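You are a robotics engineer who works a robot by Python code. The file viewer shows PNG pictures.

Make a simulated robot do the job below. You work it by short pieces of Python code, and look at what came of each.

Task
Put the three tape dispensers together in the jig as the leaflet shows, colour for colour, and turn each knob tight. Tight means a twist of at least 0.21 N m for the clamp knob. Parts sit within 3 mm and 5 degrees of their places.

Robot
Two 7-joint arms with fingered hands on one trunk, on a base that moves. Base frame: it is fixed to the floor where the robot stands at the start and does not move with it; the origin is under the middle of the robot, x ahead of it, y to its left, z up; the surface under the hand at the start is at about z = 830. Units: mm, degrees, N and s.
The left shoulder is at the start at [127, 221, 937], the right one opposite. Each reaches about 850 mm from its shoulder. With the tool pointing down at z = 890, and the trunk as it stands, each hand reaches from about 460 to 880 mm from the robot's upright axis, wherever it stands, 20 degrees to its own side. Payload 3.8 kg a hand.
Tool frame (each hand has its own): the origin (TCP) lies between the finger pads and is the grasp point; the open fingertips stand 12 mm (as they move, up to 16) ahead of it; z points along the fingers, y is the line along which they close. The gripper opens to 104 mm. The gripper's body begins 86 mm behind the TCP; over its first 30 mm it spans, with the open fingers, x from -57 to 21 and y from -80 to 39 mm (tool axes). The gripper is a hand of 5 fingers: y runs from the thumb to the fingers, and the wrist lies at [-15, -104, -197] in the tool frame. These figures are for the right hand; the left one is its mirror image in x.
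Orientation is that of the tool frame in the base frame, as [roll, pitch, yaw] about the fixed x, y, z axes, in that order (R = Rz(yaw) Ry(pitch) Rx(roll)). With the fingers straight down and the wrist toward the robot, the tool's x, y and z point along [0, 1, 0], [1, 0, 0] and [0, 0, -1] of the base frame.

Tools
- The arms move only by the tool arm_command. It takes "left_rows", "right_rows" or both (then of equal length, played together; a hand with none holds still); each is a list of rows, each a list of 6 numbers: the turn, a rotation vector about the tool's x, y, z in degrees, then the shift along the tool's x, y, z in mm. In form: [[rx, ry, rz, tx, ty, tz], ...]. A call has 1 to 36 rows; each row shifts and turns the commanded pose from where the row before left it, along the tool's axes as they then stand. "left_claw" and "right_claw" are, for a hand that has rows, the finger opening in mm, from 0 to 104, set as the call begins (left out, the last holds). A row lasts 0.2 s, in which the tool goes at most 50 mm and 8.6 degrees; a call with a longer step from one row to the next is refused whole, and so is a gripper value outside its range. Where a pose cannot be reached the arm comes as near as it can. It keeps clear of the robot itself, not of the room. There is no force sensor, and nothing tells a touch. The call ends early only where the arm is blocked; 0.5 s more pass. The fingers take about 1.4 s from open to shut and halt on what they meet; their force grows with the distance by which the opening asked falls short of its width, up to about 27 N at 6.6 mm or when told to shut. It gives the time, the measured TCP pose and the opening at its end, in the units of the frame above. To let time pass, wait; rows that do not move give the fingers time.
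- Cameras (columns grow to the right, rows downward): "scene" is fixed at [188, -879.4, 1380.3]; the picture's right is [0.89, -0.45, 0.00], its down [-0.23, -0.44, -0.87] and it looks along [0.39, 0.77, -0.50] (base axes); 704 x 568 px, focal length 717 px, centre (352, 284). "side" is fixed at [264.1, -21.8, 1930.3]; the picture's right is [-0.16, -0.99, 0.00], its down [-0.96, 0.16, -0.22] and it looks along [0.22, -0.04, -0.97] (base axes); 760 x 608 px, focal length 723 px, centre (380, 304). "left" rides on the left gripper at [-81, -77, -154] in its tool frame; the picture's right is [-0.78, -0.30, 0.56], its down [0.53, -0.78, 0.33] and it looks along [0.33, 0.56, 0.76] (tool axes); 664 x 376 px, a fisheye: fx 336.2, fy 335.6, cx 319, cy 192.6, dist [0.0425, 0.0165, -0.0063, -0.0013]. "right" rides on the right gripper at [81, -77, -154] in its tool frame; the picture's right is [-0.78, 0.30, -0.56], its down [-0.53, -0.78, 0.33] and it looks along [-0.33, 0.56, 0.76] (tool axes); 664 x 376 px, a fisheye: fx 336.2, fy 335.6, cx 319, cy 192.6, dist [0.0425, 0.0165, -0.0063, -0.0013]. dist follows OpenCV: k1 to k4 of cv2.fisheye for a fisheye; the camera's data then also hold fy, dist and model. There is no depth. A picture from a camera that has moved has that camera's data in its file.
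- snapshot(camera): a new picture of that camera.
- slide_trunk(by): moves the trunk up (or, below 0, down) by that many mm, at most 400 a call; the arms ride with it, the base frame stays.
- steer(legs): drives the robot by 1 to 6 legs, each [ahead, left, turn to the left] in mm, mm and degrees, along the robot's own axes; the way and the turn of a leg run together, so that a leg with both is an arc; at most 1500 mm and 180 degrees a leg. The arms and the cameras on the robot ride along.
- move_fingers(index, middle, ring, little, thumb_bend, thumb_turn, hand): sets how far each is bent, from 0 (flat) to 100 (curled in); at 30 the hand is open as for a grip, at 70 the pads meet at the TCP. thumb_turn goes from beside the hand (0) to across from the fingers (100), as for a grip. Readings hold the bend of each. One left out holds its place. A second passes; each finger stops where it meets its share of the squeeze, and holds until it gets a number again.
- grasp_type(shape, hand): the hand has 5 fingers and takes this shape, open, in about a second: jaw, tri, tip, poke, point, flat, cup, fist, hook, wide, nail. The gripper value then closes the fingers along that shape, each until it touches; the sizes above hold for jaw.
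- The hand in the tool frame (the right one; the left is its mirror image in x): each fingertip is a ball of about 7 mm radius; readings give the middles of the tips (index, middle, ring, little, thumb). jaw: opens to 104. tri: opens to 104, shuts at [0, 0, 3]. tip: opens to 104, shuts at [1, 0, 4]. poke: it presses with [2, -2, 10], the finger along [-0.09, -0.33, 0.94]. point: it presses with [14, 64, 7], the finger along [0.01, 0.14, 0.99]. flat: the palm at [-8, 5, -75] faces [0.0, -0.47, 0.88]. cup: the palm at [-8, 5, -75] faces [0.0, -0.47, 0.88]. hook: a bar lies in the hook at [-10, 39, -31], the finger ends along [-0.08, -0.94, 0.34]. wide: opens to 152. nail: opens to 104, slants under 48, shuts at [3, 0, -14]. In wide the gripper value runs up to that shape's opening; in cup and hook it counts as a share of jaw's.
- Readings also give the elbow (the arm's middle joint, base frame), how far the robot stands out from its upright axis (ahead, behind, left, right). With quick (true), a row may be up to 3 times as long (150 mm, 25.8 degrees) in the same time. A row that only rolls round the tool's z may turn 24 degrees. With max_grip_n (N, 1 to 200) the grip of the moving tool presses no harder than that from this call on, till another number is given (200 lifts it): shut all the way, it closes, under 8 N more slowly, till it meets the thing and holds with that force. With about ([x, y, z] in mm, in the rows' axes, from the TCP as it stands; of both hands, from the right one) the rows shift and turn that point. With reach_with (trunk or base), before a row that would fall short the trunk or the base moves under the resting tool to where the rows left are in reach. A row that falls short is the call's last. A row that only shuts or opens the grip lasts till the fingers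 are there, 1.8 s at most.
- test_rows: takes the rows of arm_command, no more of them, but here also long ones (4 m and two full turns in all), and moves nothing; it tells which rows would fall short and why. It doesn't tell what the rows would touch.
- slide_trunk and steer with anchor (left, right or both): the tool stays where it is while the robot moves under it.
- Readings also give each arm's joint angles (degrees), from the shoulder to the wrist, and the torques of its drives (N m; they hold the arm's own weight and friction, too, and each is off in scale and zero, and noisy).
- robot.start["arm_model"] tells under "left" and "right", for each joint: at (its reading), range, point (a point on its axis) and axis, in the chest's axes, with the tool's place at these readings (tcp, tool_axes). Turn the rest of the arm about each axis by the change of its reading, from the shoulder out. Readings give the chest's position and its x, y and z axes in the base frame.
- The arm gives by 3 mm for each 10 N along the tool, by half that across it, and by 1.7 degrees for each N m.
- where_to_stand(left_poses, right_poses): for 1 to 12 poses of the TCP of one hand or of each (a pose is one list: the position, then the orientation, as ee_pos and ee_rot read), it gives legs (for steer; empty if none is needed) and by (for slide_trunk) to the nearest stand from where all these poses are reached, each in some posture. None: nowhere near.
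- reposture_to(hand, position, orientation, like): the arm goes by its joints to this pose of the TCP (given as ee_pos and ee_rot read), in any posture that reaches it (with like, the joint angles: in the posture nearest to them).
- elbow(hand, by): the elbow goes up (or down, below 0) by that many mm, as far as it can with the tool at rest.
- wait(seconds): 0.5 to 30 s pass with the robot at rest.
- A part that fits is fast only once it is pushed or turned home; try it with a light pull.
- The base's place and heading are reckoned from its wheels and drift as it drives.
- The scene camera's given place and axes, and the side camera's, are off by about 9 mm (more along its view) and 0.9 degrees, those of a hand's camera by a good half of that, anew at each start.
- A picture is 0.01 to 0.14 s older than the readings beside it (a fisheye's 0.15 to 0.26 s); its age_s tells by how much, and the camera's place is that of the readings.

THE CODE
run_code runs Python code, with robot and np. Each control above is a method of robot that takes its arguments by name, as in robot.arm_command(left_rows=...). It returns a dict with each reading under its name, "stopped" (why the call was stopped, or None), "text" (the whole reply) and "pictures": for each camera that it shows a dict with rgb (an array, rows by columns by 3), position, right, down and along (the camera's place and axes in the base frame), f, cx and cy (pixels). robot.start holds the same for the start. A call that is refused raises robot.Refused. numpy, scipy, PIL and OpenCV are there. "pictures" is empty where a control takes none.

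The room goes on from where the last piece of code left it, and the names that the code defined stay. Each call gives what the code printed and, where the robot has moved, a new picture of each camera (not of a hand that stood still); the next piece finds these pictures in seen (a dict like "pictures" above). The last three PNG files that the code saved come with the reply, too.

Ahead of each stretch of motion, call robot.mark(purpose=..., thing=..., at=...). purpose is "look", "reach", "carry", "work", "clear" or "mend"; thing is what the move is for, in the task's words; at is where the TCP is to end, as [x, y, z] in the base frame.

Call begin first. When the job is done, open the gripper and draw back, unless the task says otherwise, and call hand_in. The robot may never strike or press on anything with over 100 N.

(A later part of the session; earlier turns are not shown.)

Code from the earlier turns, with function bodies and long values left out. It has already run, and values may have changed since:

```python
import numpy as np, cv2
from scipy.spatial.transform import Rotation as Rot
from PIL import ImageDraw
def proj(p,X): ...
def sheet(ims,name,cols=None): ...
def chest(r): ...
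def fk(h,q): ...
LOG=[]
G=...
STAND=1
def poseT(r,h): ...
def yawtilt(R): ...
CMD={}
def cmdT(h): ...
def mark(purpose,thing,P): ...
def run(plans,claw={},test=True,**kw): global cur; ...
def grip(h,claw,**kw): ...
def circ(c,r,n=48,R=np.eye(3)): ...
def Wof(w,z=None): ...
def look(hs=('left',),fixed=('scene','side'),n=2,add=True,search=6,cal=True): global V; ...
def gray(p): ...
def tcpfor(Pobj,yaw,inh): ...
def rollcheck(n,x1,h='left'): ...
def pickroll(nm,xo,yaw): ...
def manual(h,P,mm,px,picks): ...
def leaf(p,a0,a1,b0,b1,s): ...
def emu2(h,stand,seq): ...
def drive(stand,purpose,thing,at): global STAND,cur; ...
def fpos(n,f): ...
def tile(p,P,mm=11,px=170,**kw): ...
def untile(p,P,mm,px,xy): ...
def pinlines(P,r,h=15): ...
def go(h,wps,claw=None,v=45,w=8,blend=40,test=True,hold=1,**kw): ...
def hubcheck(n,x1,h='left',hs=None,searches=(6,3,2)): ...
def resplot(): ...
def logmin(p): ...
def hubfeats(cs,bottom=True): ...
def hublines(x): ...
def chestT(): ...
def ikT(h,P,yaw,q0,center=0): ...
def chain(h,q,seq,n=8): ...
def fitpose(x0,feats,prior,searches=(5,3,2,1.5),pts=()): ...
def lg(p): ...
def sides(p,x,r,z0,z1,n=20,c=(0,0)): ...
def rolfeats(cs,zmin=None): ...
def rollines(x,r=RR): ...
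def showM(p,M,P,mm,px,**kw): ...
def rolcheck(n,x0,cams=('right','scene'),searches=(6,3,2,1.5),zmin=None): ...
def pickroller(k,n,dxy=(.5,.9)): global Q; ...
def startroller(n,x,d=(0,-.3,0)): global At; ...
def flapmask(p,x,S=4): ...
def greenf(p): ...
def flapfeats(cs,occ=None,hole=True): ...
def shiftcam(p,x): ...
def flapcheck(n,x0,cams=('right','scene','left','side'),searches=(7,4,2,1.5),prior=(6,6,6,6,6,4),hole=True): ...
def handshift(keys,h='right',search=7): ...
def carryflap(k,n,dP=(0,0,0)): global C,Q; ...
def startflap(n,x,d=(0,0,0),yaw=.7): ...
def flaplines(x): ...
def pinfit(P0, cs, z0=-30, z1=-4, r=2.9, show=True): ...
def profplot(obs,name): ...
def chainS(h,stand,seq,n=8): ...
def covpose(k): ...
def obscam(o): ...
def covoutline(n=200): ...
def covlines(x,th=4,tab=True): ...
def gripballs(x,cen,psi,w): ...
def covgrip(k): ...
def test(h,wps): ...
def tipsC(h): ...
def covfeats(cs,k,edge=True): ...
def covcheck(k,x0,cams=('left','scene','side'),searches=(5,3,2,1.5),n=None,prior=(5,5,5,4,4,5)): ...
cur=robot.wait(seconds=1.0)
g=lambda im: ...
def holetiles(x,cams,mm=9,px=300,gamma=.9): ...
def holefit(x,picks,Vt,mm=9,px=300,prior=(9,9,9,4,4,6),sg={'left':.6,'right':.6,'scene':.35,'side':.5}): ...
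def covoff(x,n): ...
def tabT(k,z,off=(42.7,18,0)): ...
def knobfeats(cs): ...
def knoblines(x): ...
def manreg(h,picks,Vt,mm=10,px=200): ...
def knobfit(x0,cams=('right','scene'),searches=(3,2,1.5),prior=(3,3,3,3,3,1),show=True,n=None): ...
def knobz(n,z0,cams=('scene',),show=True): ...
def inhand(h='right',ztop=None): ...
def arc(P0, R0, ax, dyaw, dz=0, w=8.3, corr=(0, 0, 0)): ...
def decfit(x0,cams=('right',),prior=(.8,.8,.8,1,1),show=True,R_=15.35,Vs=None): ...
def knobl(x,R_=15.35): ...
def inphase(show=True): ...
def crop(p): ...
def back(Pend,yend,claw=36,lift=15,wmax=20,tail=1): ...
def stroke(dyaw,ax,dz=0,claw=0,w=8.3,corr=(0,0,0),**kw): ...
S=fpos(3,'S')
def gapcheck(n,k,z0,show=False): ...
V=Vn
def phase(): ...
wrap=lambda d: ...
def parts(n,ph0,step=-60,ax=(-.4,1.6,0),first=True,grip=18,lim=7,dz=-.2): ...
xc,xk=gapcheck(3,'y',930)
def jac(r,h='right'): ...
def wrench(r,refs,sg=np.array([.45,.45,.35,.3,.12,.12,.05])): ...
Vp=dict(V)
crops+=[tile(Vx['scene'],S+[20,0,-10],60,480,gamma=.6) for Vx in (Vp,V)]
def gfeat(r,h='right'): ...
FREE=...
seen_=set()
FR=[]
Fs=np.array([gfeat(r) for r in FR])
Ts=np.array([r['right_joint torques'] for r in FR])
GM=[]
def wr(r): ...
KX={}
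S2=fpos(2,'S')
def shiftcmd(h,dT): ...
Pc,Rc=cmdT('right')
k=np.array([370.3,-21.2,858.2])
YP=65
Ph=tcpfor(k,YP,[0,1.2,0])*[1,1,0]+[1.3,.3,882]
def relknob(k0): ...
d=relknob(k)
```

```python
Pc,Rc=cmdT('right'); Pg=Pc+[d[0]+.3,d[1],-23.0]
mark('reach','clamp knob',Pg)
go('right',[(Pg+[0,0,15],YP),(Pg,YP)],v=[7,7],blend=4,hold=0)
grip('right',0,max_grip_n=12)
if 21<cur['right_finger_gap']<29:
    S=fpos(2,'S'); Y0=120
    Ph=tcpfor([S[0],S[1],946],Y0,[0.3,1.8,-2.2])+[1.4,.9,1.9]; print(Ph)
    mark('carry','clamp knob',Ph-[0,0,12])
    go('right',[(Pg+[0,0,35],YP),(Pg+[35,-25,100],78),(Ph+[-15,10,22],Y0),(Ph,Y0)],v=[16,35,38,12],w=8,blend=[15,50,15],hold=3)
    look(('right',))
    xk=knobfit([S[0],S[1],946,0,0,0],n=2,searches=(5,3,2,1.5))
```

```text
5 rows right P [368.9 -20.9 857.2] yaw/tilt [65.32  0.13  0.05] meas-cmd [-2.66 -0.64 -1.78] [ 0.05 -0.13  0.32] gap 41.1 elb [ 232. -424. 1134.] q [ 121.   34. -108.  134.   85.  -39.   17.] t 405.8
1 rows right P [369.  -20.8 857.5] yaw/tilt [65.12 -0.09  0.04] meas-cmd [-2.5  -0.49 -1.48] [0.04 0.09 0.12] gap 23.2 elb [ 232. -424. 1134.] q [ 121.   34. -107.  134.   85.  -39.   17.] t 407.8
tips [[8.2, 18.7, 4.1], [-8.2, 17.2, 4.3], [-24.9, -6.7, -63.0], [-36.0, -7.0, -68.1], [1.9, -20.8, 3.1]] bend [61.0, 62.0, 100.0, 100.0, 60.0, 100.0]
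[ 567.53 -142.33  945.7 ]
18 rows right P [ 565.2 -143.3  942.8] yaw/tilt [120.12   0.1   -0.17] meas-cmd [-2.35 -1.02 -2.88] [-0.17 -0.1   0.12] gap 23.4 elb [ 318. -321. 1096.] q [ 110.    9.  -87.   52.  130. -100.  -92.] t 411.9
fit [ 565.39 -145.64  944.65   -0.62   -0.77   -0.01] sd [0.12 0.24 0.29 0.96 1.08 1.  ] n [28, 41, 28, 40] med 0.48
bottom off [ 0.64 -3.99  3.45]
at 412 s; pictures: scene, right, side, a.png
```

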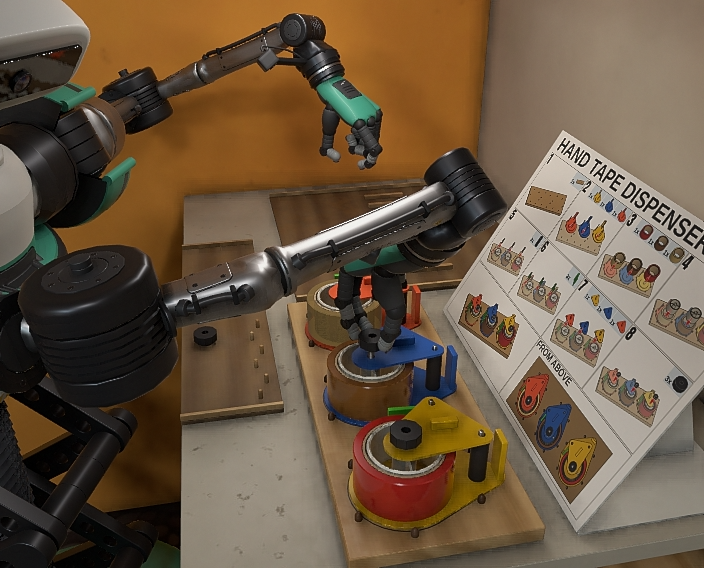

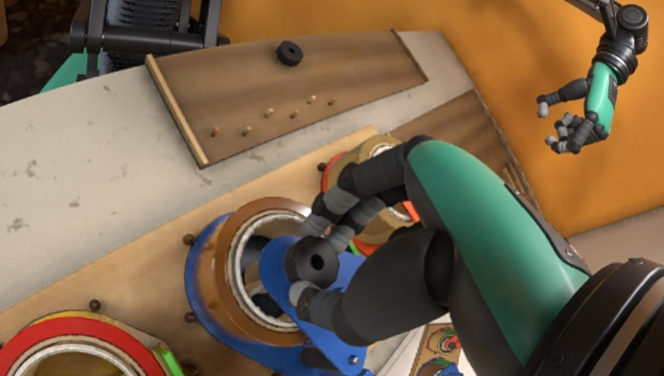

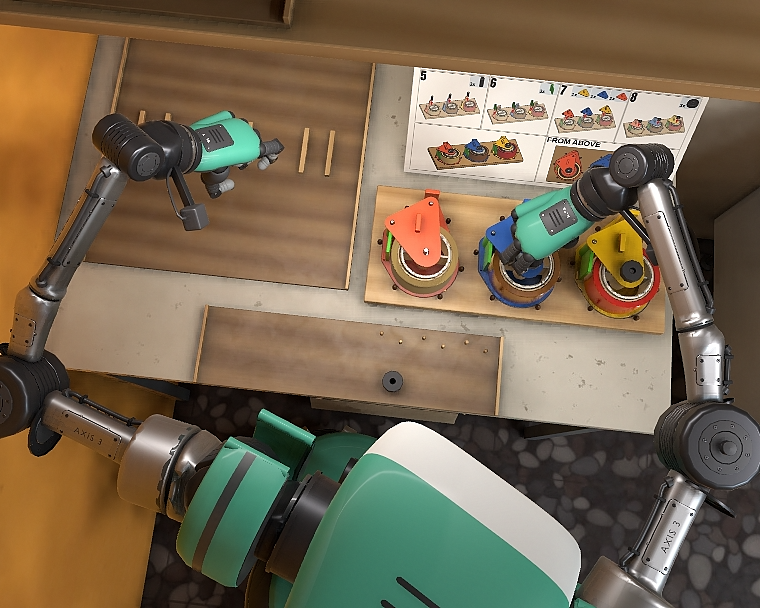

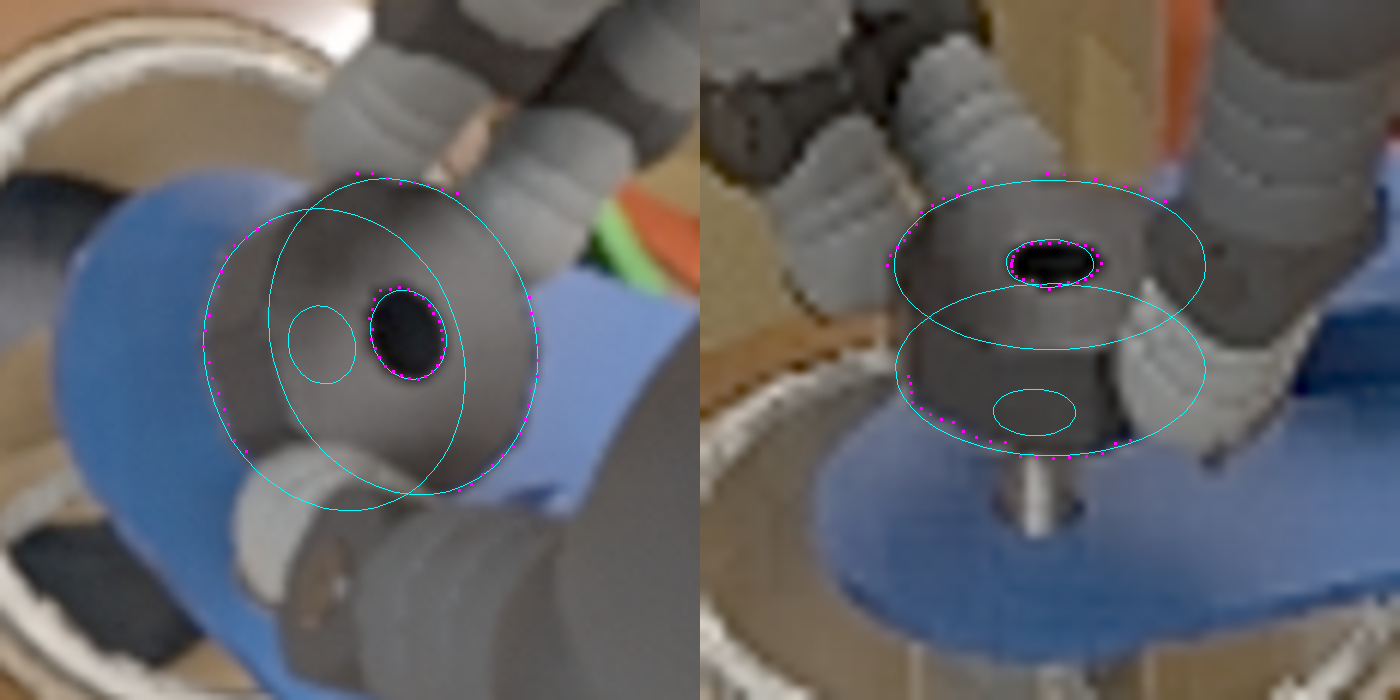

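```python
def pegtiles(h):
    ims=[]
    for k in [k for k in G['X'] if k[0]=='p']:
        uv=proj(V[h],G['X'][k])
        if 5<uv[0]<659 and 5<uv[1]<371:
            im=tile(V[h],G['X'][k],10,200,lines=[circ(G['X'][k],3.5)],gamma=.8); ImageDraw.Draw(im).text((3,3),k,fill=(255,255,255)); ims.append(im)
    sheet(ims,'a.png',6)
Vold=dict(V); pegtiles('right')
Pa=fpos(2,'A'); sheet([tile(V['right'],Pa,10,300,lines=[circ(Pa,2.75),circ(Pa-[0,0,2],3.6)],gamma=.8)],'b.png',1)
```

```text
at 412 s; pictures: a.png, b.png
```

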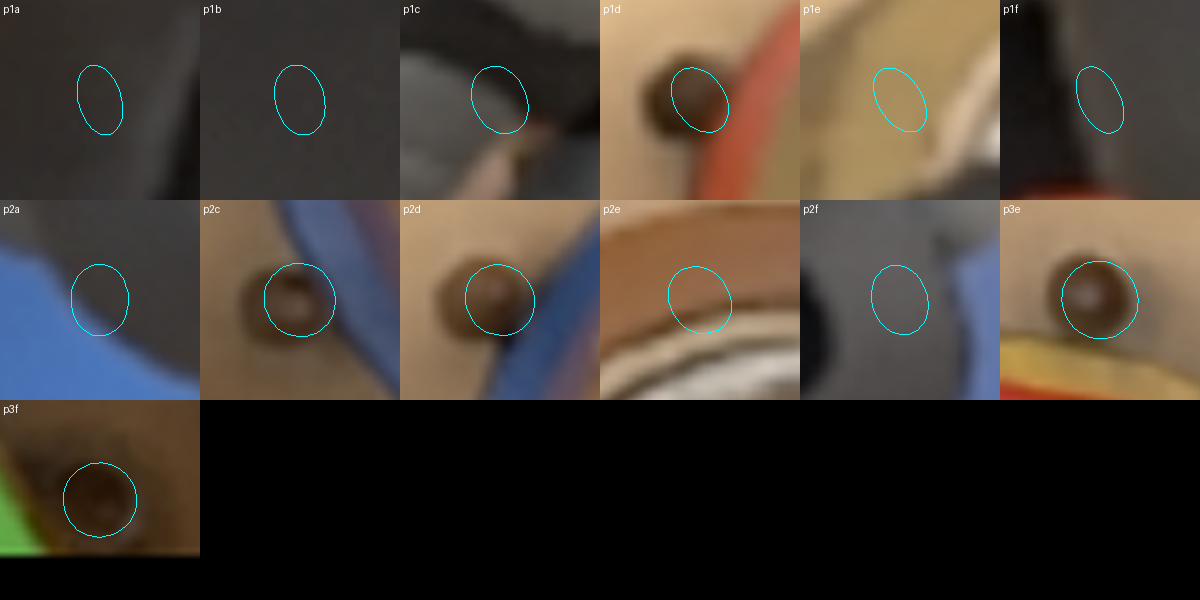

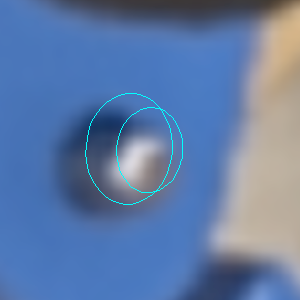

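```python
manreg('right',{'p1d':(88,96),'p2c':(85,105),'p2d':(82,99),'p3e':(88,96)},Vold)
xk=knobfit(xk,n=2)
xc,M=fitpose(np.r_[S[:2],915.7,0,0,0],covfeats([V['right']],'b'),np.array([2,2,.3,.05,.05,1]),searches=(3,2,1.5))
sheet([showM(V['right'],M,S+[25,0,-10],65,700,lines=covlines(xc,0),gamma=.7),tile(V['scene'],S,22,700,lines=[circ(S,4),circ(S-[0,0,9.5],4),circ(S-[0,0,9.5],4.6)],gamma=.7)],'b.png',2)
```

```text
rms 1.0 E [-0.75  5.5   5.72 -0.57  0.02 -0.41] [-0.41 -1.75  0.96  0.61  0.39 -0.16] z 5.61 W [ 0.25  1.25 -0.24] sd 1.0178812269531836 [0.41 0.76 0.07] last n [ 0.86 -0.18  0.36 -0.07  0.05 -0.05]
fit [ 566.42 -143.33  943.14   -0.04   -1.02   -0.  ] sd [0.1  0.22 0.26 0.98 1.03 1.  ] n [28, 42, 28, 39] med 0.4
bottom off [ 1.74 -1.53  1.94]
fit [ 565.85 -142.19  914.22   -0.      0.      0.03] sd [0.2  0.3  0.5  0.05 0.05 0.21] n [63, 1, 16] med 0.34
at 412 s; pictures: a.png, b.png
```

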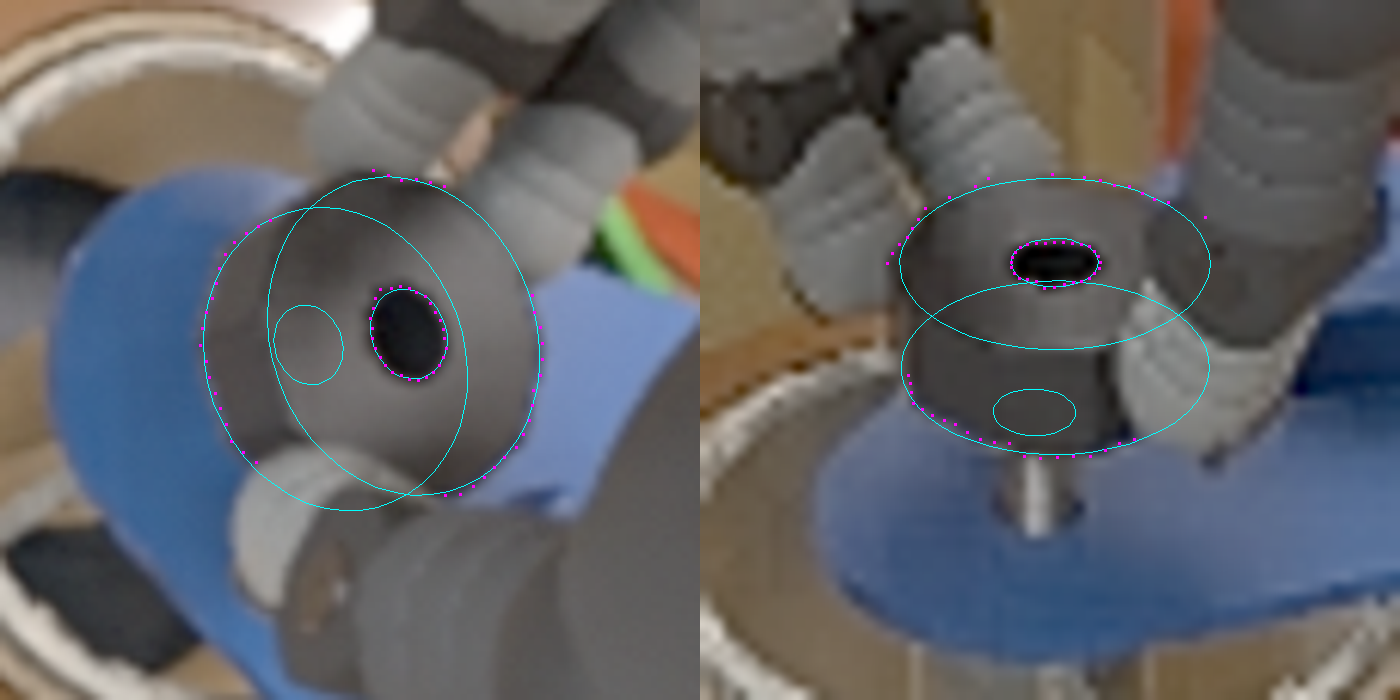

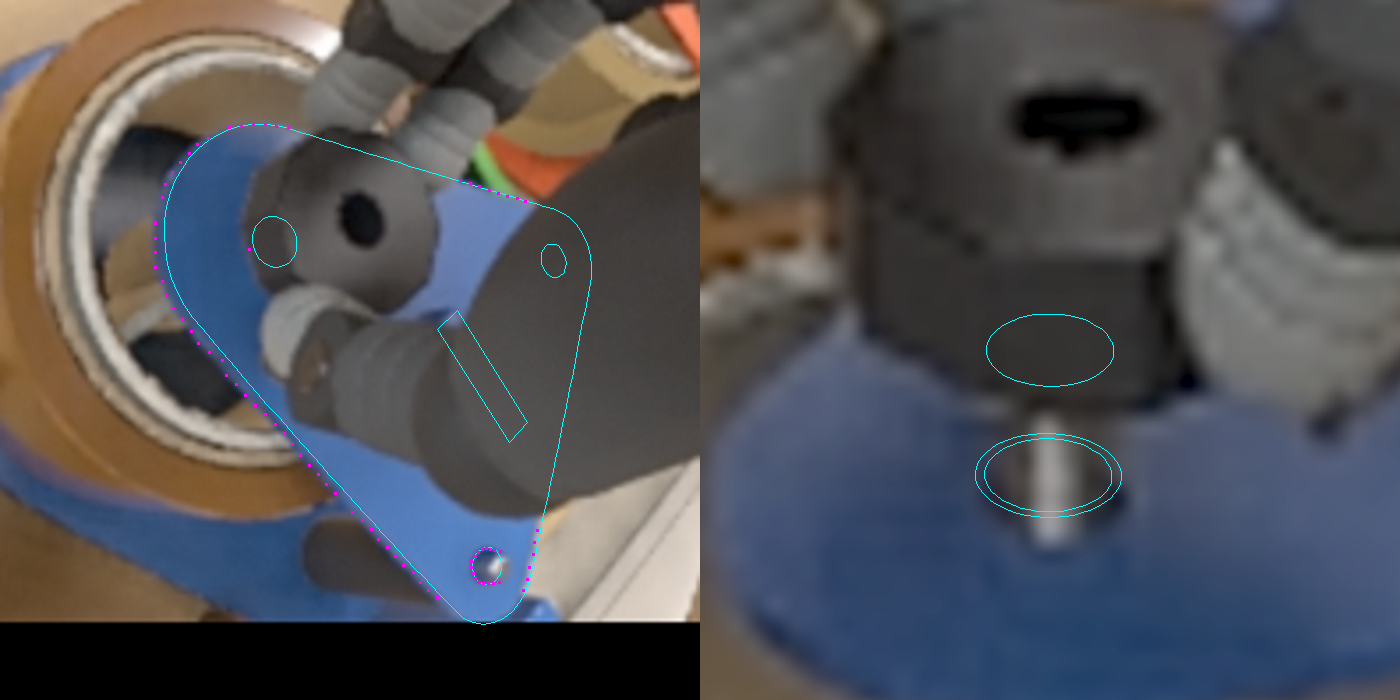

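```python
Pc,Rc=cmdT('right'); Pn=Pc+[-1.2,1.2,0]
mark('carry','clamp knob',Pn-[0,0,10])
run({'right':[(Pn+[0,0,-dz],Rc) for dz in (0,.3,1.5,3.8,6.2,8.4,10,10)]}); wr(cur)
look(('right',),add=False)
xc,xk=gapcheck(2,'b',934.5,True); xk=knobz(2,934.5,show=False); inphase(False)
```

```text
8 rows right P [ 565.2 -142.2  933.7] yaw/tilt [120.22   0.05  -0.09] meas-cmd [-1.13 -1.17 -1.98] [-0.09 -0.05  0.22] gap 23.3 elb [ 318. -326. 1090.] q [110.   9. -87.  53. 129. -99. -92.] t 413.5
413.5 yaw 120 F [ 0.1  0.2 -1.1] M [ 0.05 -0.01  0.01] sd 0.09 d7 -0.03
fit [ 565.03 -142.88  915.     -0.01    0.01    0.1 ] sd [0.25 0.44 0.05 0.06 0.06 0.45] n [85, 6, 19] med 0.45
fit [ 565.98 -142.88  934.46    0.     -0.      0.  ] sd [0.13 0.05 0.13 0.1  0.1  1.  ] n [28, 38] med 0.27
fit [ 566.23 -141.82  933.73    0.     -0.      0.  ] sd [0.14 0.1  0.14 0.1  0.1  1.  ] n [28, 38] med 0.3
dec [ 566.04 -142.37  933.73    1.7    -0.2 ] phase 20.8 cost [(np.float64(0.5), 21), (np.float64(0.8), 21), (np.float64(0.87), 15), (np.float64(0.92), 18), (np.float64(1.01), 32), (np.float64(1.16), 31)]
in hand [-0.59 -0.58 -0.01] phase 8.6
at 414 s; pictures: scene, right, side, a.png
```

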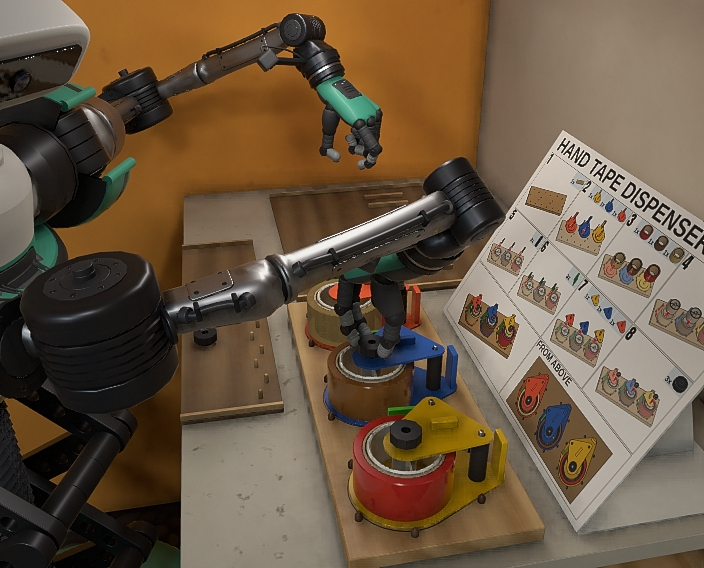

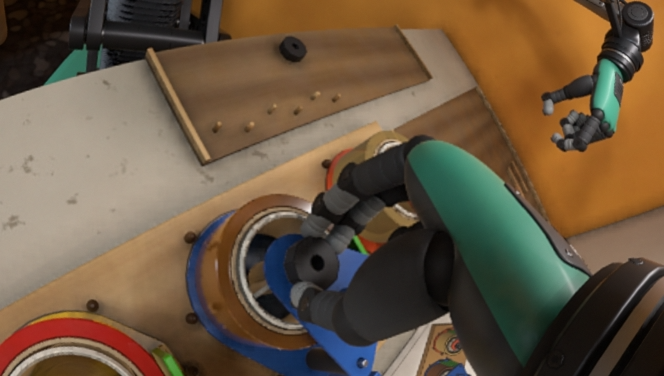

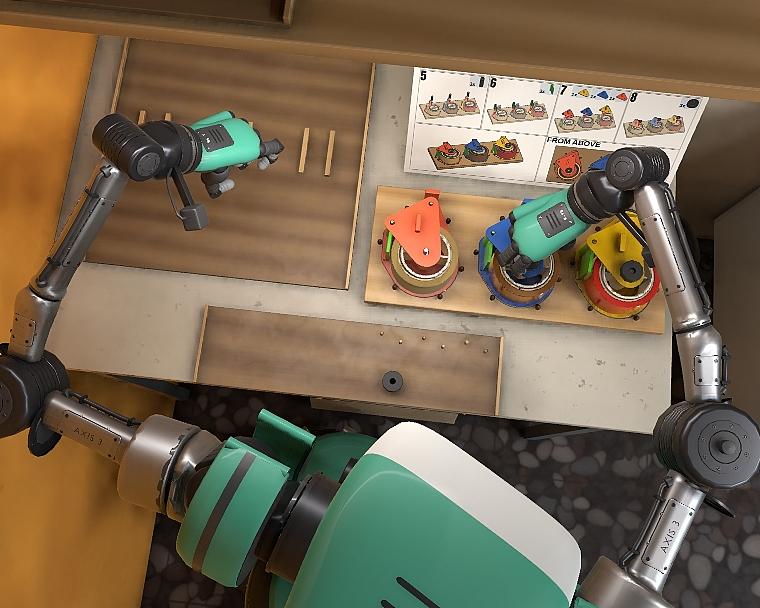

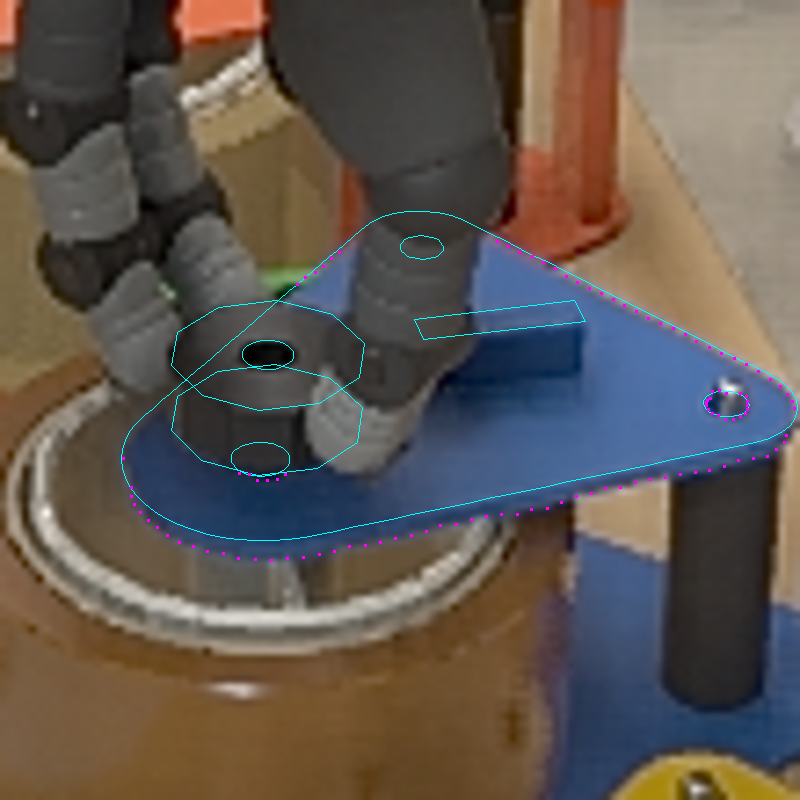

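```python
Pc,Rc=cmdT('right'); P2=Pc.copy()
mark('work','clamp knob',Pc-[0,0,4])
pl=arc(Pc-[0,0,1.0],Rc,[-.3,0,0],-225,dz=-.6); run({'right':pl}); wr(cur)
ph=phase(); c1=crop(V['right'])
P2=Pc+Rc@[0,-1.0,0]-[0,0,2.3]
back(P2,120,claw=35); wr(cur)
look(('right',),add=False)
xc,xk=gapcheck(2,'b',933.5); xk=knobz(2,933.5,show=False); inphase(False)
sheet([c1,crop(V['right'])],'b.png',2)
```

```text
28 rows right P [ 564.1 -141.8  932.7] yaw/tilt [-104.68   -0.08   -0.29] meas-cmd [-2.83 -0.84 -1.38] [-0.29  0.08  0.32] gap 23.9 elb [ 328. -251. 1152.] q [ 123.   -5. -106.   65.   95. -115.  147.] t 419.6
419.6 yaw -105 F [-0.2 -0.2 -1.5] M [ 0.06 -0.02  0.02] sd 0.09 d7 -0.03
   knob phase 10.9 in-hand 7.6 [-0.7  2.1 -2. ]
19 rows right P [ 565.9 -143.8  932.2] yaw/tilt [120.02  -0.14   0.04] meas-cmd [-0.98 -1.89 -1.18] [0.04 0.14 0.02] gap 35.3 elb [ 319. -324. 1090.] q [ 107.    9.  -85.   53.  127. -100.  -92.] t 424.3
424.3 yaw 120 F [-0.3  0.2 -0.3] M [-0.06 -0.04 -0.04] sd 0.09 d7 0.03
fit [ 564.98 -141.2   915.     -0.02    0.01   -2.04] sd [0.3  0.56 0.05 0.06 0.05 0.56] n [80, 5, 18] med 0.5
fit [ 565.97 -141.2   933.75   -0.      0.      0.  ] sd [0.15 0.05 0.14 0.1  0.1  1.  ] n [28, 33] med 0.36
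fit [ 565.81 -141.82  934.18   -0.      0.      0.  ] sd [0.15 0.1  0.15 0.1  0.1  1.  ] n [28, 34] med 0.37
dec [ 566.96 -141.65  929.64    4.06    0.68] phase 18.0 cost [(np.float64(0.63), 18), (np.float64(0.65), 19), (np.float64(0.7), 14), (np.float64(0.78), 17), (np.float64(0.83), 24), (np.float64(0.97), 6)]
in hand [-1.98  1.28  2.57] phase 5.9
at 424 s; pictures: scene, right, side, b.png
```

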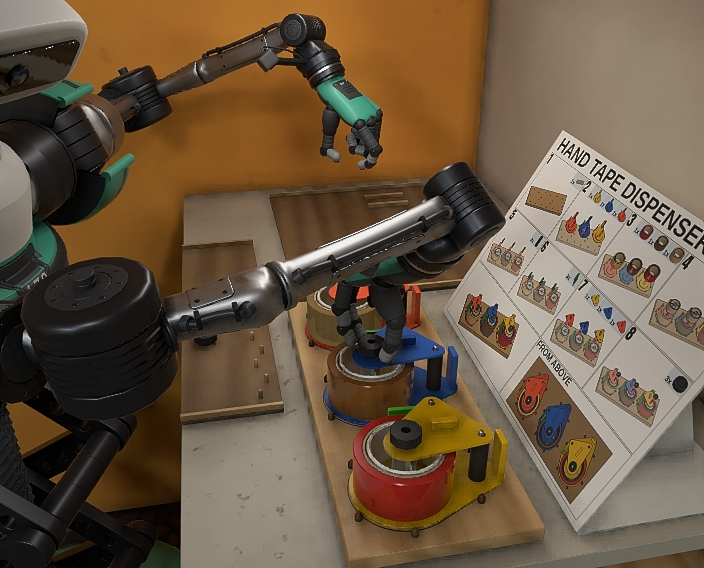

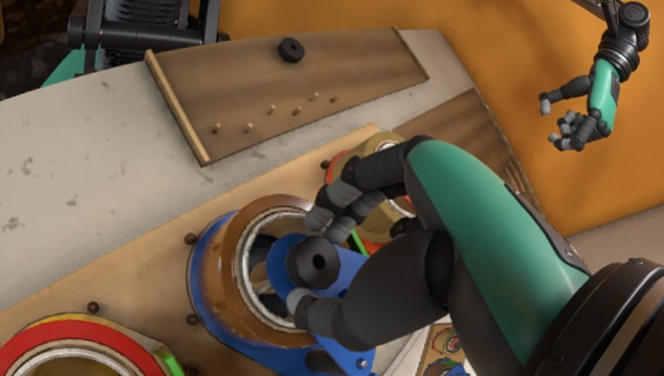

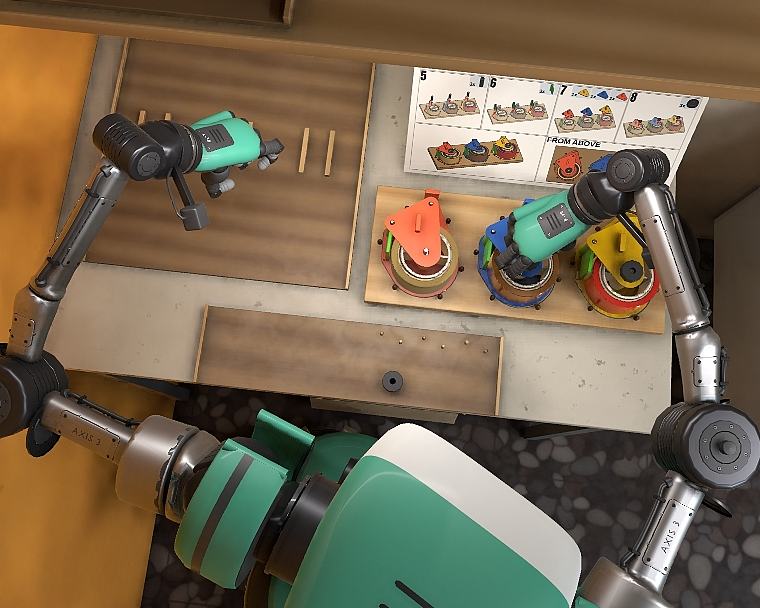

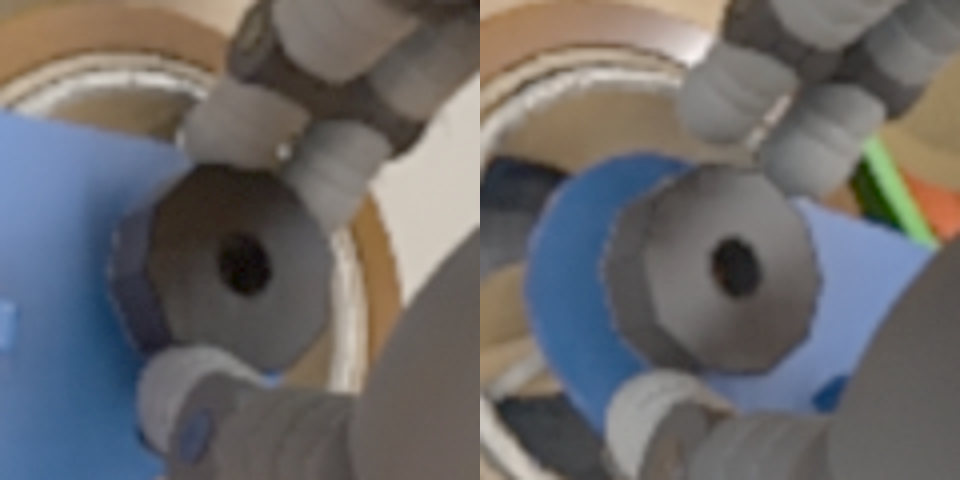

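```python
def cycle(n,k,Pb,Y0,dyaw,ax,press=.8,dz=-.8,grip=12,z0=933,doback=True):
    Pc,Rc=cmdT('right'); pl=[(Pc,Rc)]+arc(Pc-[0,0,press],Rc,ax,dyaw,dz=dz)
    run({'right':pl},{'right':0},max_grip_n=grip); w=wr(cur); ph=phase(); c1=crop(V['right'])
    if doback and w[5]>-.17:
        back(Pb,Y0,claw=35); look(('right',),add=False)
        xc,xk=gapcheck(n,k,z0); xk=knobz(n,z0,show=False); phase()
    sheet([c1,crop(V['right'])],'b.png',2)
P2=P2+[0,0,-.7]
cycle(2,'b',P2,120,-225,[-.5,.8,0],press=1.3)
```

```text
29 rows right P [ 566.1 -139.3  927.6] yaw/tilt [-104.78   -0.29    0.08] meas-cmd [-1.48  0.95 -3.68] [0.08 0.29 0.22] gap 25.2 elb [ 328. -251. 1145.] q [ 121.   -5. -104.   65.   94. -116.  147.] t 431.4
431.4 yaw -105 F [-1.1 -0.8 -2.1] M [ 0.05 -0.03  0.01] sd 0.09 d7 -0.03
   knob phase 29.2 in-hand 26.0 [ 1.6  0.3 -7.4]
19 rows right P [ 565.8 -143.1  931.9] yaw/tilt [120.02   0.09   0.05] meas-cmd [-1.04 -1.29 -0.78] [ 0.05 -0.09  0.02] gap 34.8 elb [ 316. -323. 1084.] q [ 107.    9.  -83.   53.  125. -100.  -91.] t 436.2
fit [ 564.74 -141.35  915.     -0.02    0.01   -1.67] sd [0.26 0.52 0.05 0.06 0.05 0.53] n [80, 1, 19] med 0.47
fit [ 566.07 -141.35  932.43    0.      0.     -0.  ] sd [0.16 0.05 0.14 0.1  0.1  1.  ] n [28, 37] med 0.35
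fit [ 565.95 -141.82  932.75    0.      0.     -0.  ] sd [0.15 0.1  0.15 0.1  0.1  1.  ] n [28, 37] med 0.33
   knob phase 14.0 in-hand 1.9 [-1.4  2.   0.8]
at 436 s; pictures: scene, side, b.png
```

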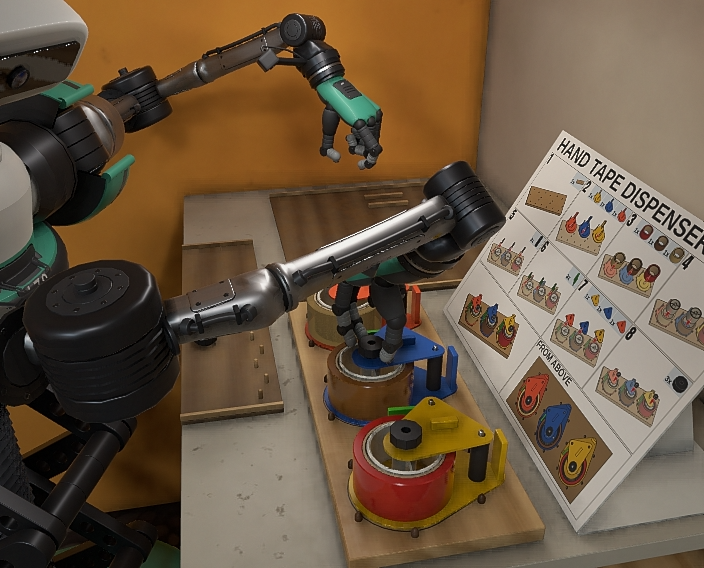

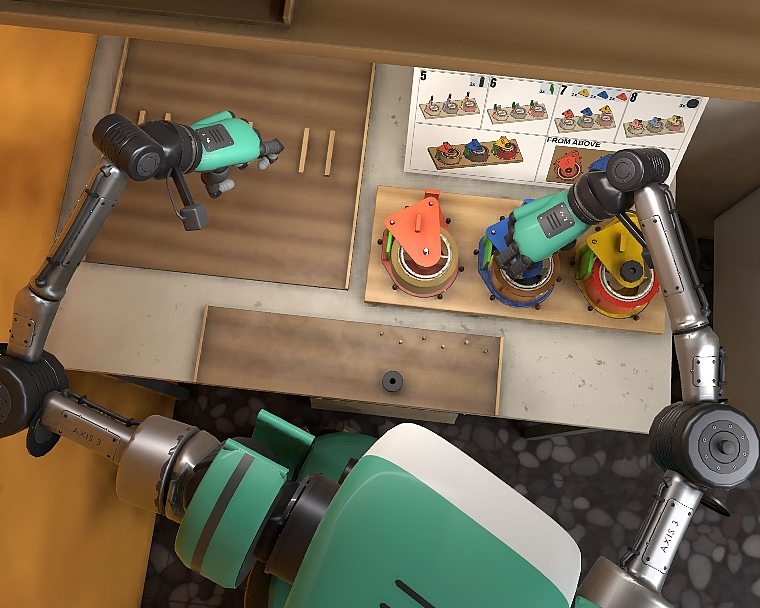

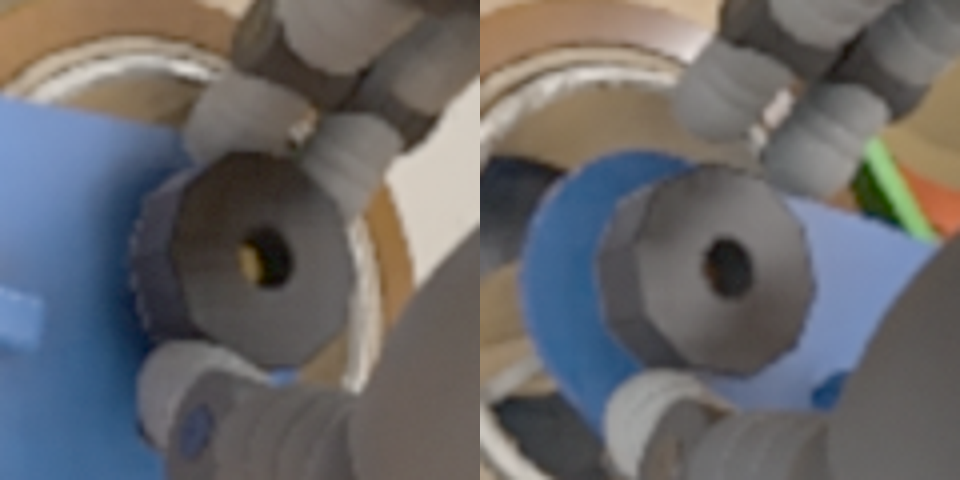

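```python
P2=P2+[0,0,-1.2]
cycle(2,'b',P2,120,-225,[-.5,.8,0],press=.3,dz=-.6,z0=932)
```

```text
29 rows right P [ 564.9 -142.3  931.3] yaw/tilt [-104.78   -0.12   -0.07] meas-cmd [-2.73 -2.   -0.48] [-0.07  0.12  0.22] gap 23.3 elb [ 331. -253. 1152.] q [ 122.   -5. -105.   65.   94. -115.  147.] t 442.8
442.8 yaw -105 F [ 0.6 -0.7  2.1] M [ 0.05  0.05 -0.03] sd 0.09 d7 0.03
   knob phase 17.8 in-hand 14.6 [ 0.   0.8 -1.2]
19 rows right P [ 564.8 -142.6  931.6] yaw/tilt [120.42  -0.14   0.04] meas-cmd [-2.03 -0.73  0.12] [0.04 0.14 0.42] gap 34.1 elb [ 322. -321. 1084.] q [ 107.    9.  -83.   52.  125. -101.  -92.] t 447.7
fit [ 564.61 -141.6   915.     -0.01    0.01   -1.75] sd [0.26 0.51 0.05 0.06 0.06 0.54] n [82, 15] med 0.44
fit [ 565.61 -141.6   931.74    0.     -0.     -0.  ] sd [0.14 0.05 0.13 0.1  0.1  1.  ] n [28, 33] med 0.22
fit [ 565.54 -141.82  931.89    0.     -0.     -0.  ] sd [0.14 0.1  0.14 0.1  0.1  1.  ] n [28, 32] med 0.22
   knob phase 5.6 in-hand 29.2 [-0.9  0.8 -0.7]
at 448 s; pictures: scene, side, b.png
```

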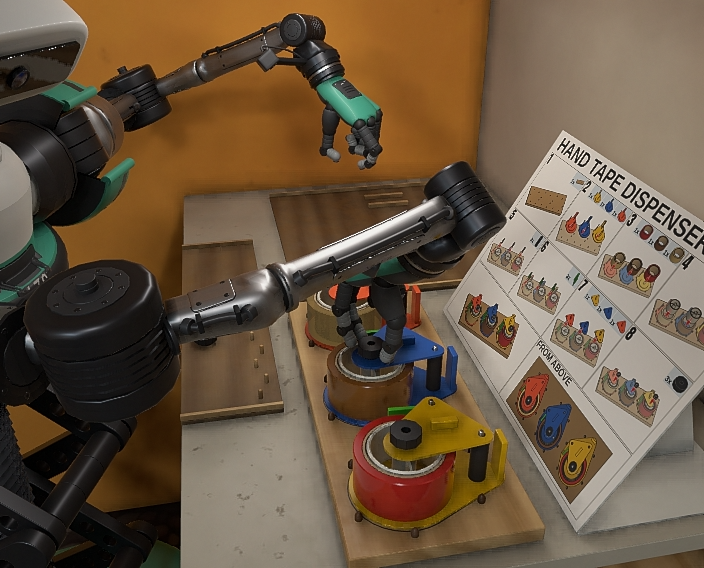

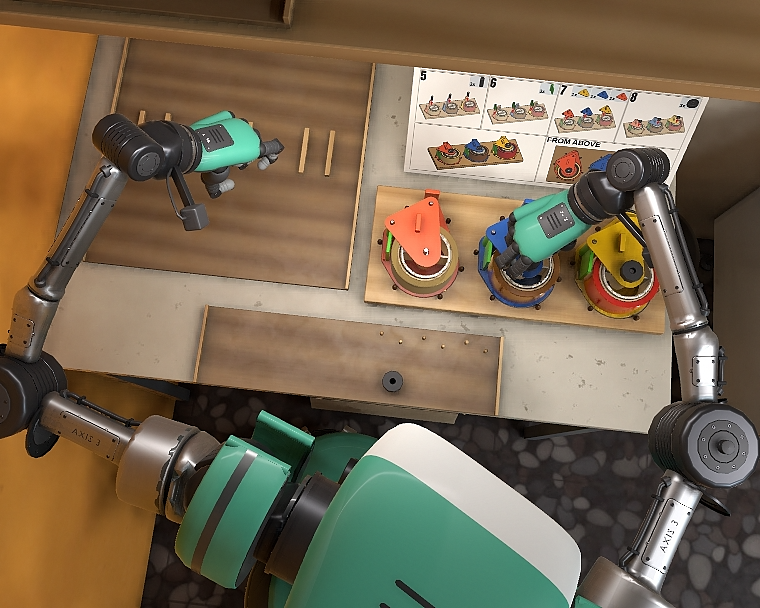

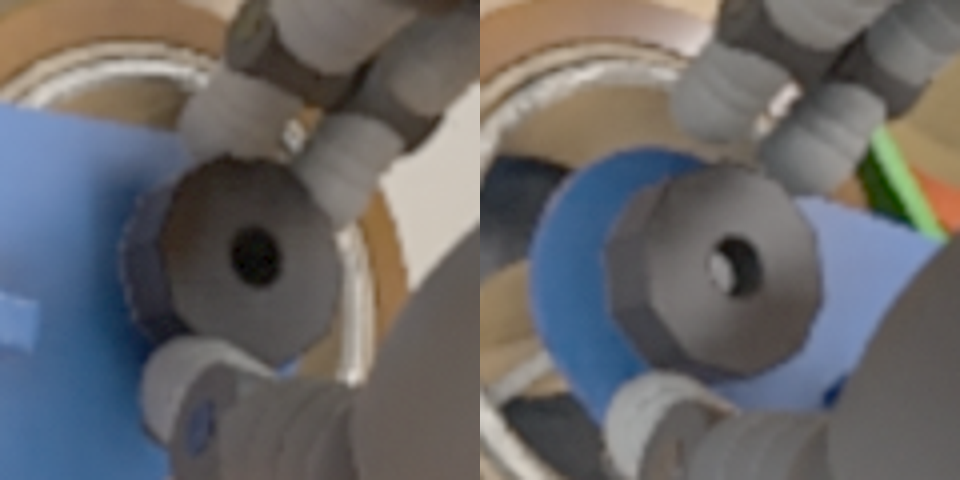

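```python
Pc,Rc=cmdT('right'); ax=[-.5,.7,0]
run({'right':[(Pc,Rc)]+arc(Pc-[0,0,.6],Rc,ax,-150,dz=-.4)},{'right':0},max_grip_n=16); w=wr(cur); phase(); c1=crop(V['right'])
if w[5]>-.17:
    stroke(-75,ax,dz=-.2,claw=None); w=wr(cur); phase()
sheet([c1,crop(V['right'])],'b.png',2)
```

```text
20 rows right P [ 564.6 -141.8  930.5] yaw/tilt [-29.88   0.24   0.21] meas-cmd [-1.97 -1.6   0.02] [ 0.21 -0.24  0.12] gap 23.8 elb [ 269. -354. 1194.] q [ 132.   18. -110.  104.   76.  -76.   96.] t 452.4
452.4 yaw -30 F [ 0.3 -1.2  1.6] M [-0.01  0.09 -0.08] sd 0.09 d7 0.02
   knob phase 5.5 in-hand 35.4 [-0.1  0.5 -0.7]
10 rows right P [ 567.  -140.3  929.4] yaw/tilt [-104.78   -0.15   -0.17] meas-cmd [-0.6   0.13 -0.88] [-0.17  0.15  0.22] gap 24.0 elb [ 329. -249. 1147.] q [ 123.   -6. -105.   65.   95. -115.  147.] t 454.9
tq [16.02, 3.85, 5.61, -3.12, -0.71, -0.68, 0.16] tips [[9.4, 18.2, 4.5], [-8.0, 18.2, 3.8], [-0.3, -19.6, 2.2]]
454.9 yaw -105 F [ 0.7 -1.3  0.9] M [ 0.08 -0.   -0.13] sd 0.09 d7 0.14
   knob phase 34.6 in-hand 31.4 [-2.   2.6  0.5]
at 455 s; pictures: scene, right, side, b.png
```

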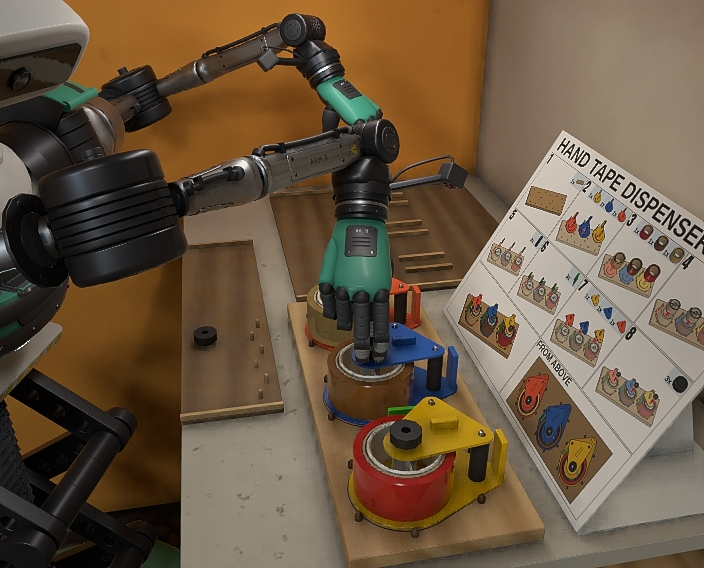

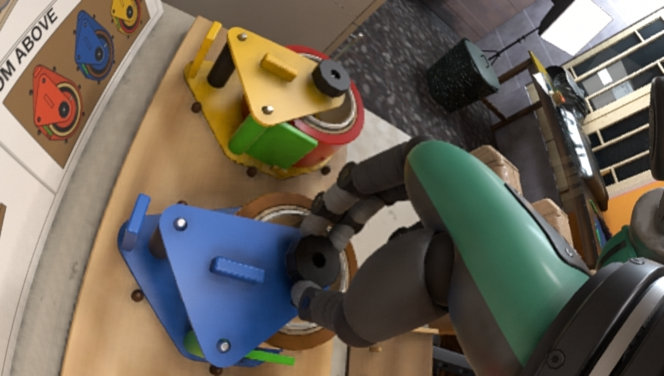

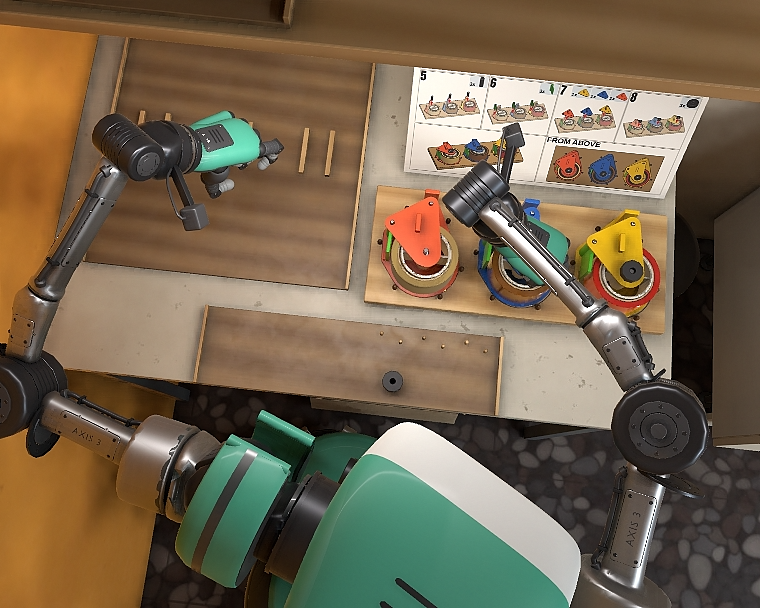

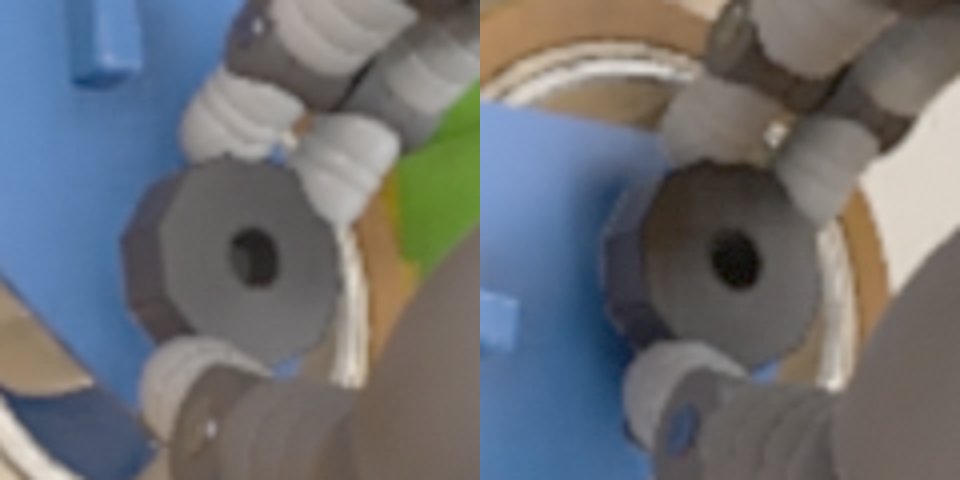

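```python
P2=P2+[0,0,-1.8]
back(P2,120,claw=35); look(('right',),add=False)
xc,xk=gapcheck(2,'b',931); xk=knobz(2,931,show=False); ph0=phase(); crops=[crop(V['right'])]
def tighten(steps,ax,grip=18,first=True,stop=-.34):
    crops=[]
    for i,s in enumerate(steps):
        stroke(s,ax,claw=0 if (i==0 and first) else None,max_grip_n=grip,w=7.5); w=wr(cur); phase(); crops.append(crop(V['right']))
        if w[5]<-.15: break
    sheet(crops,'b.png',min(len(crops),3))
tighten([-45,-45,-40],[-.5,.7,0])
```

```text
19 rows right P [ 564.3 -143.3  929.8] yaw/tilt [119.82  -0.31  -0.06] meas-cmd [-2.57 -1.4   0.12] [-0.06  0.31 -0.18] gap 36.3 elb [ 320. -324. 1085.] q [ 107.    9.  -84.   52.  126. -100.  -92.] t 459.7
fit [ 564.78 -140.61  915.     -0.02    0.01   -2.63] sd [0.24 0.52 0.05 0.06 0.05 0.52] n [80, 18] med 0.46
fit [ 566.02 -140.61  931.02    0.      0.     -0.  ] sd [0.13 0.05 0.13 0.1  0.1  1.  ] n [28, 40] med 0.18
fit [ 565.73 -141.82  931.86    0.      0.      0.  ] sd [0.13 0.1  0.14 0.1  0.1  1.  ] n [28, 40] med 0.21
   knob phase 34.0 in-hand 22.2 [-1.2  0.8  0.4]
8 rows right P [ 566.2 -140.9  929.1] yaw/tilt [75.02 -0.12 -0.07] meas-cmd [-0.06  0.7  -0.58] [-0.07  0.12  0.02] gap 23.5 elb [ 264. -405. 1089.] q [109.  28. -88.  82. 119. -68. -45.] t 462.4
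tq [16.64, 0.0, 8.63, -1.13, 0.47, 0.57, -0.05] tips [[8.5, 18.1, 4.6], [-9.9, 18.8, 4.8], [0.0, -19.1, 3.0]]
462.4 yaw 75 F [ 0.8 -0.7  1. ] M [0.06 0.06 0.11] sd 0.09 d7 -0.07
   knob phase 24.6 in-hand 21.5 [-0.2  0.4 -2.3]
7 rows right P [ 563.9 -141.4  930.5] yaw/tilt [30.12 -0.1   0.17] meas-cmd [-2.21 -0.48  0.82] [0.17 0.1  0.12] gap 23.1 elb [ 232. -423. 1144.] q [ 123.   34. -102.  103.   93.  -50.   21.] t 464.5
tq [14.88, 1.36, 8.64, -2.36, -0.54, 0.91, -0.03] tips [[8.5, 18.1, 4.6], [-9.9, 18.8, 4.8], [0.0, -19.1, 3.0]]
464.5 yaw 30 F [ 1.  -0.6  0.6] M [-0.04 -0.14  0.  ] sd 0.09 d7 -0.05
   knob phase 12.1 in-hand 18.0 [-1.4  2.2  0.8]
6 rows right P [ 565.7 -140.5  929.6] yaw/tilt [-9.78  0.12  0.08] meas-cmd [-0.64 -0.09 -0.08] [ 0.08 -0.12  0.22] gap 23.0 elb [ 250. -386. 1184.] q [ 131.   25. -109.  107.   75.  -64.   77.] t 466.0
tq [14.17, 1.0, 8.38, -3.89, -0.98, 0.02, 0.03] tips [[8.5, 18.1, 4.6], [-9.9, 18.8, 4.8], [0.0, -19.1, 3.0]]
466.0 yaw -10 F [ 0.8 -0.3  2. ] M [-0.08  0.1  -0.07] sd 0.09 d7 0.01
   knob phase 7.1 in-hand 16.9 [ 0.3  0.1 -2.2]
at 466 s; pictures: scene, right, side, b.png
```

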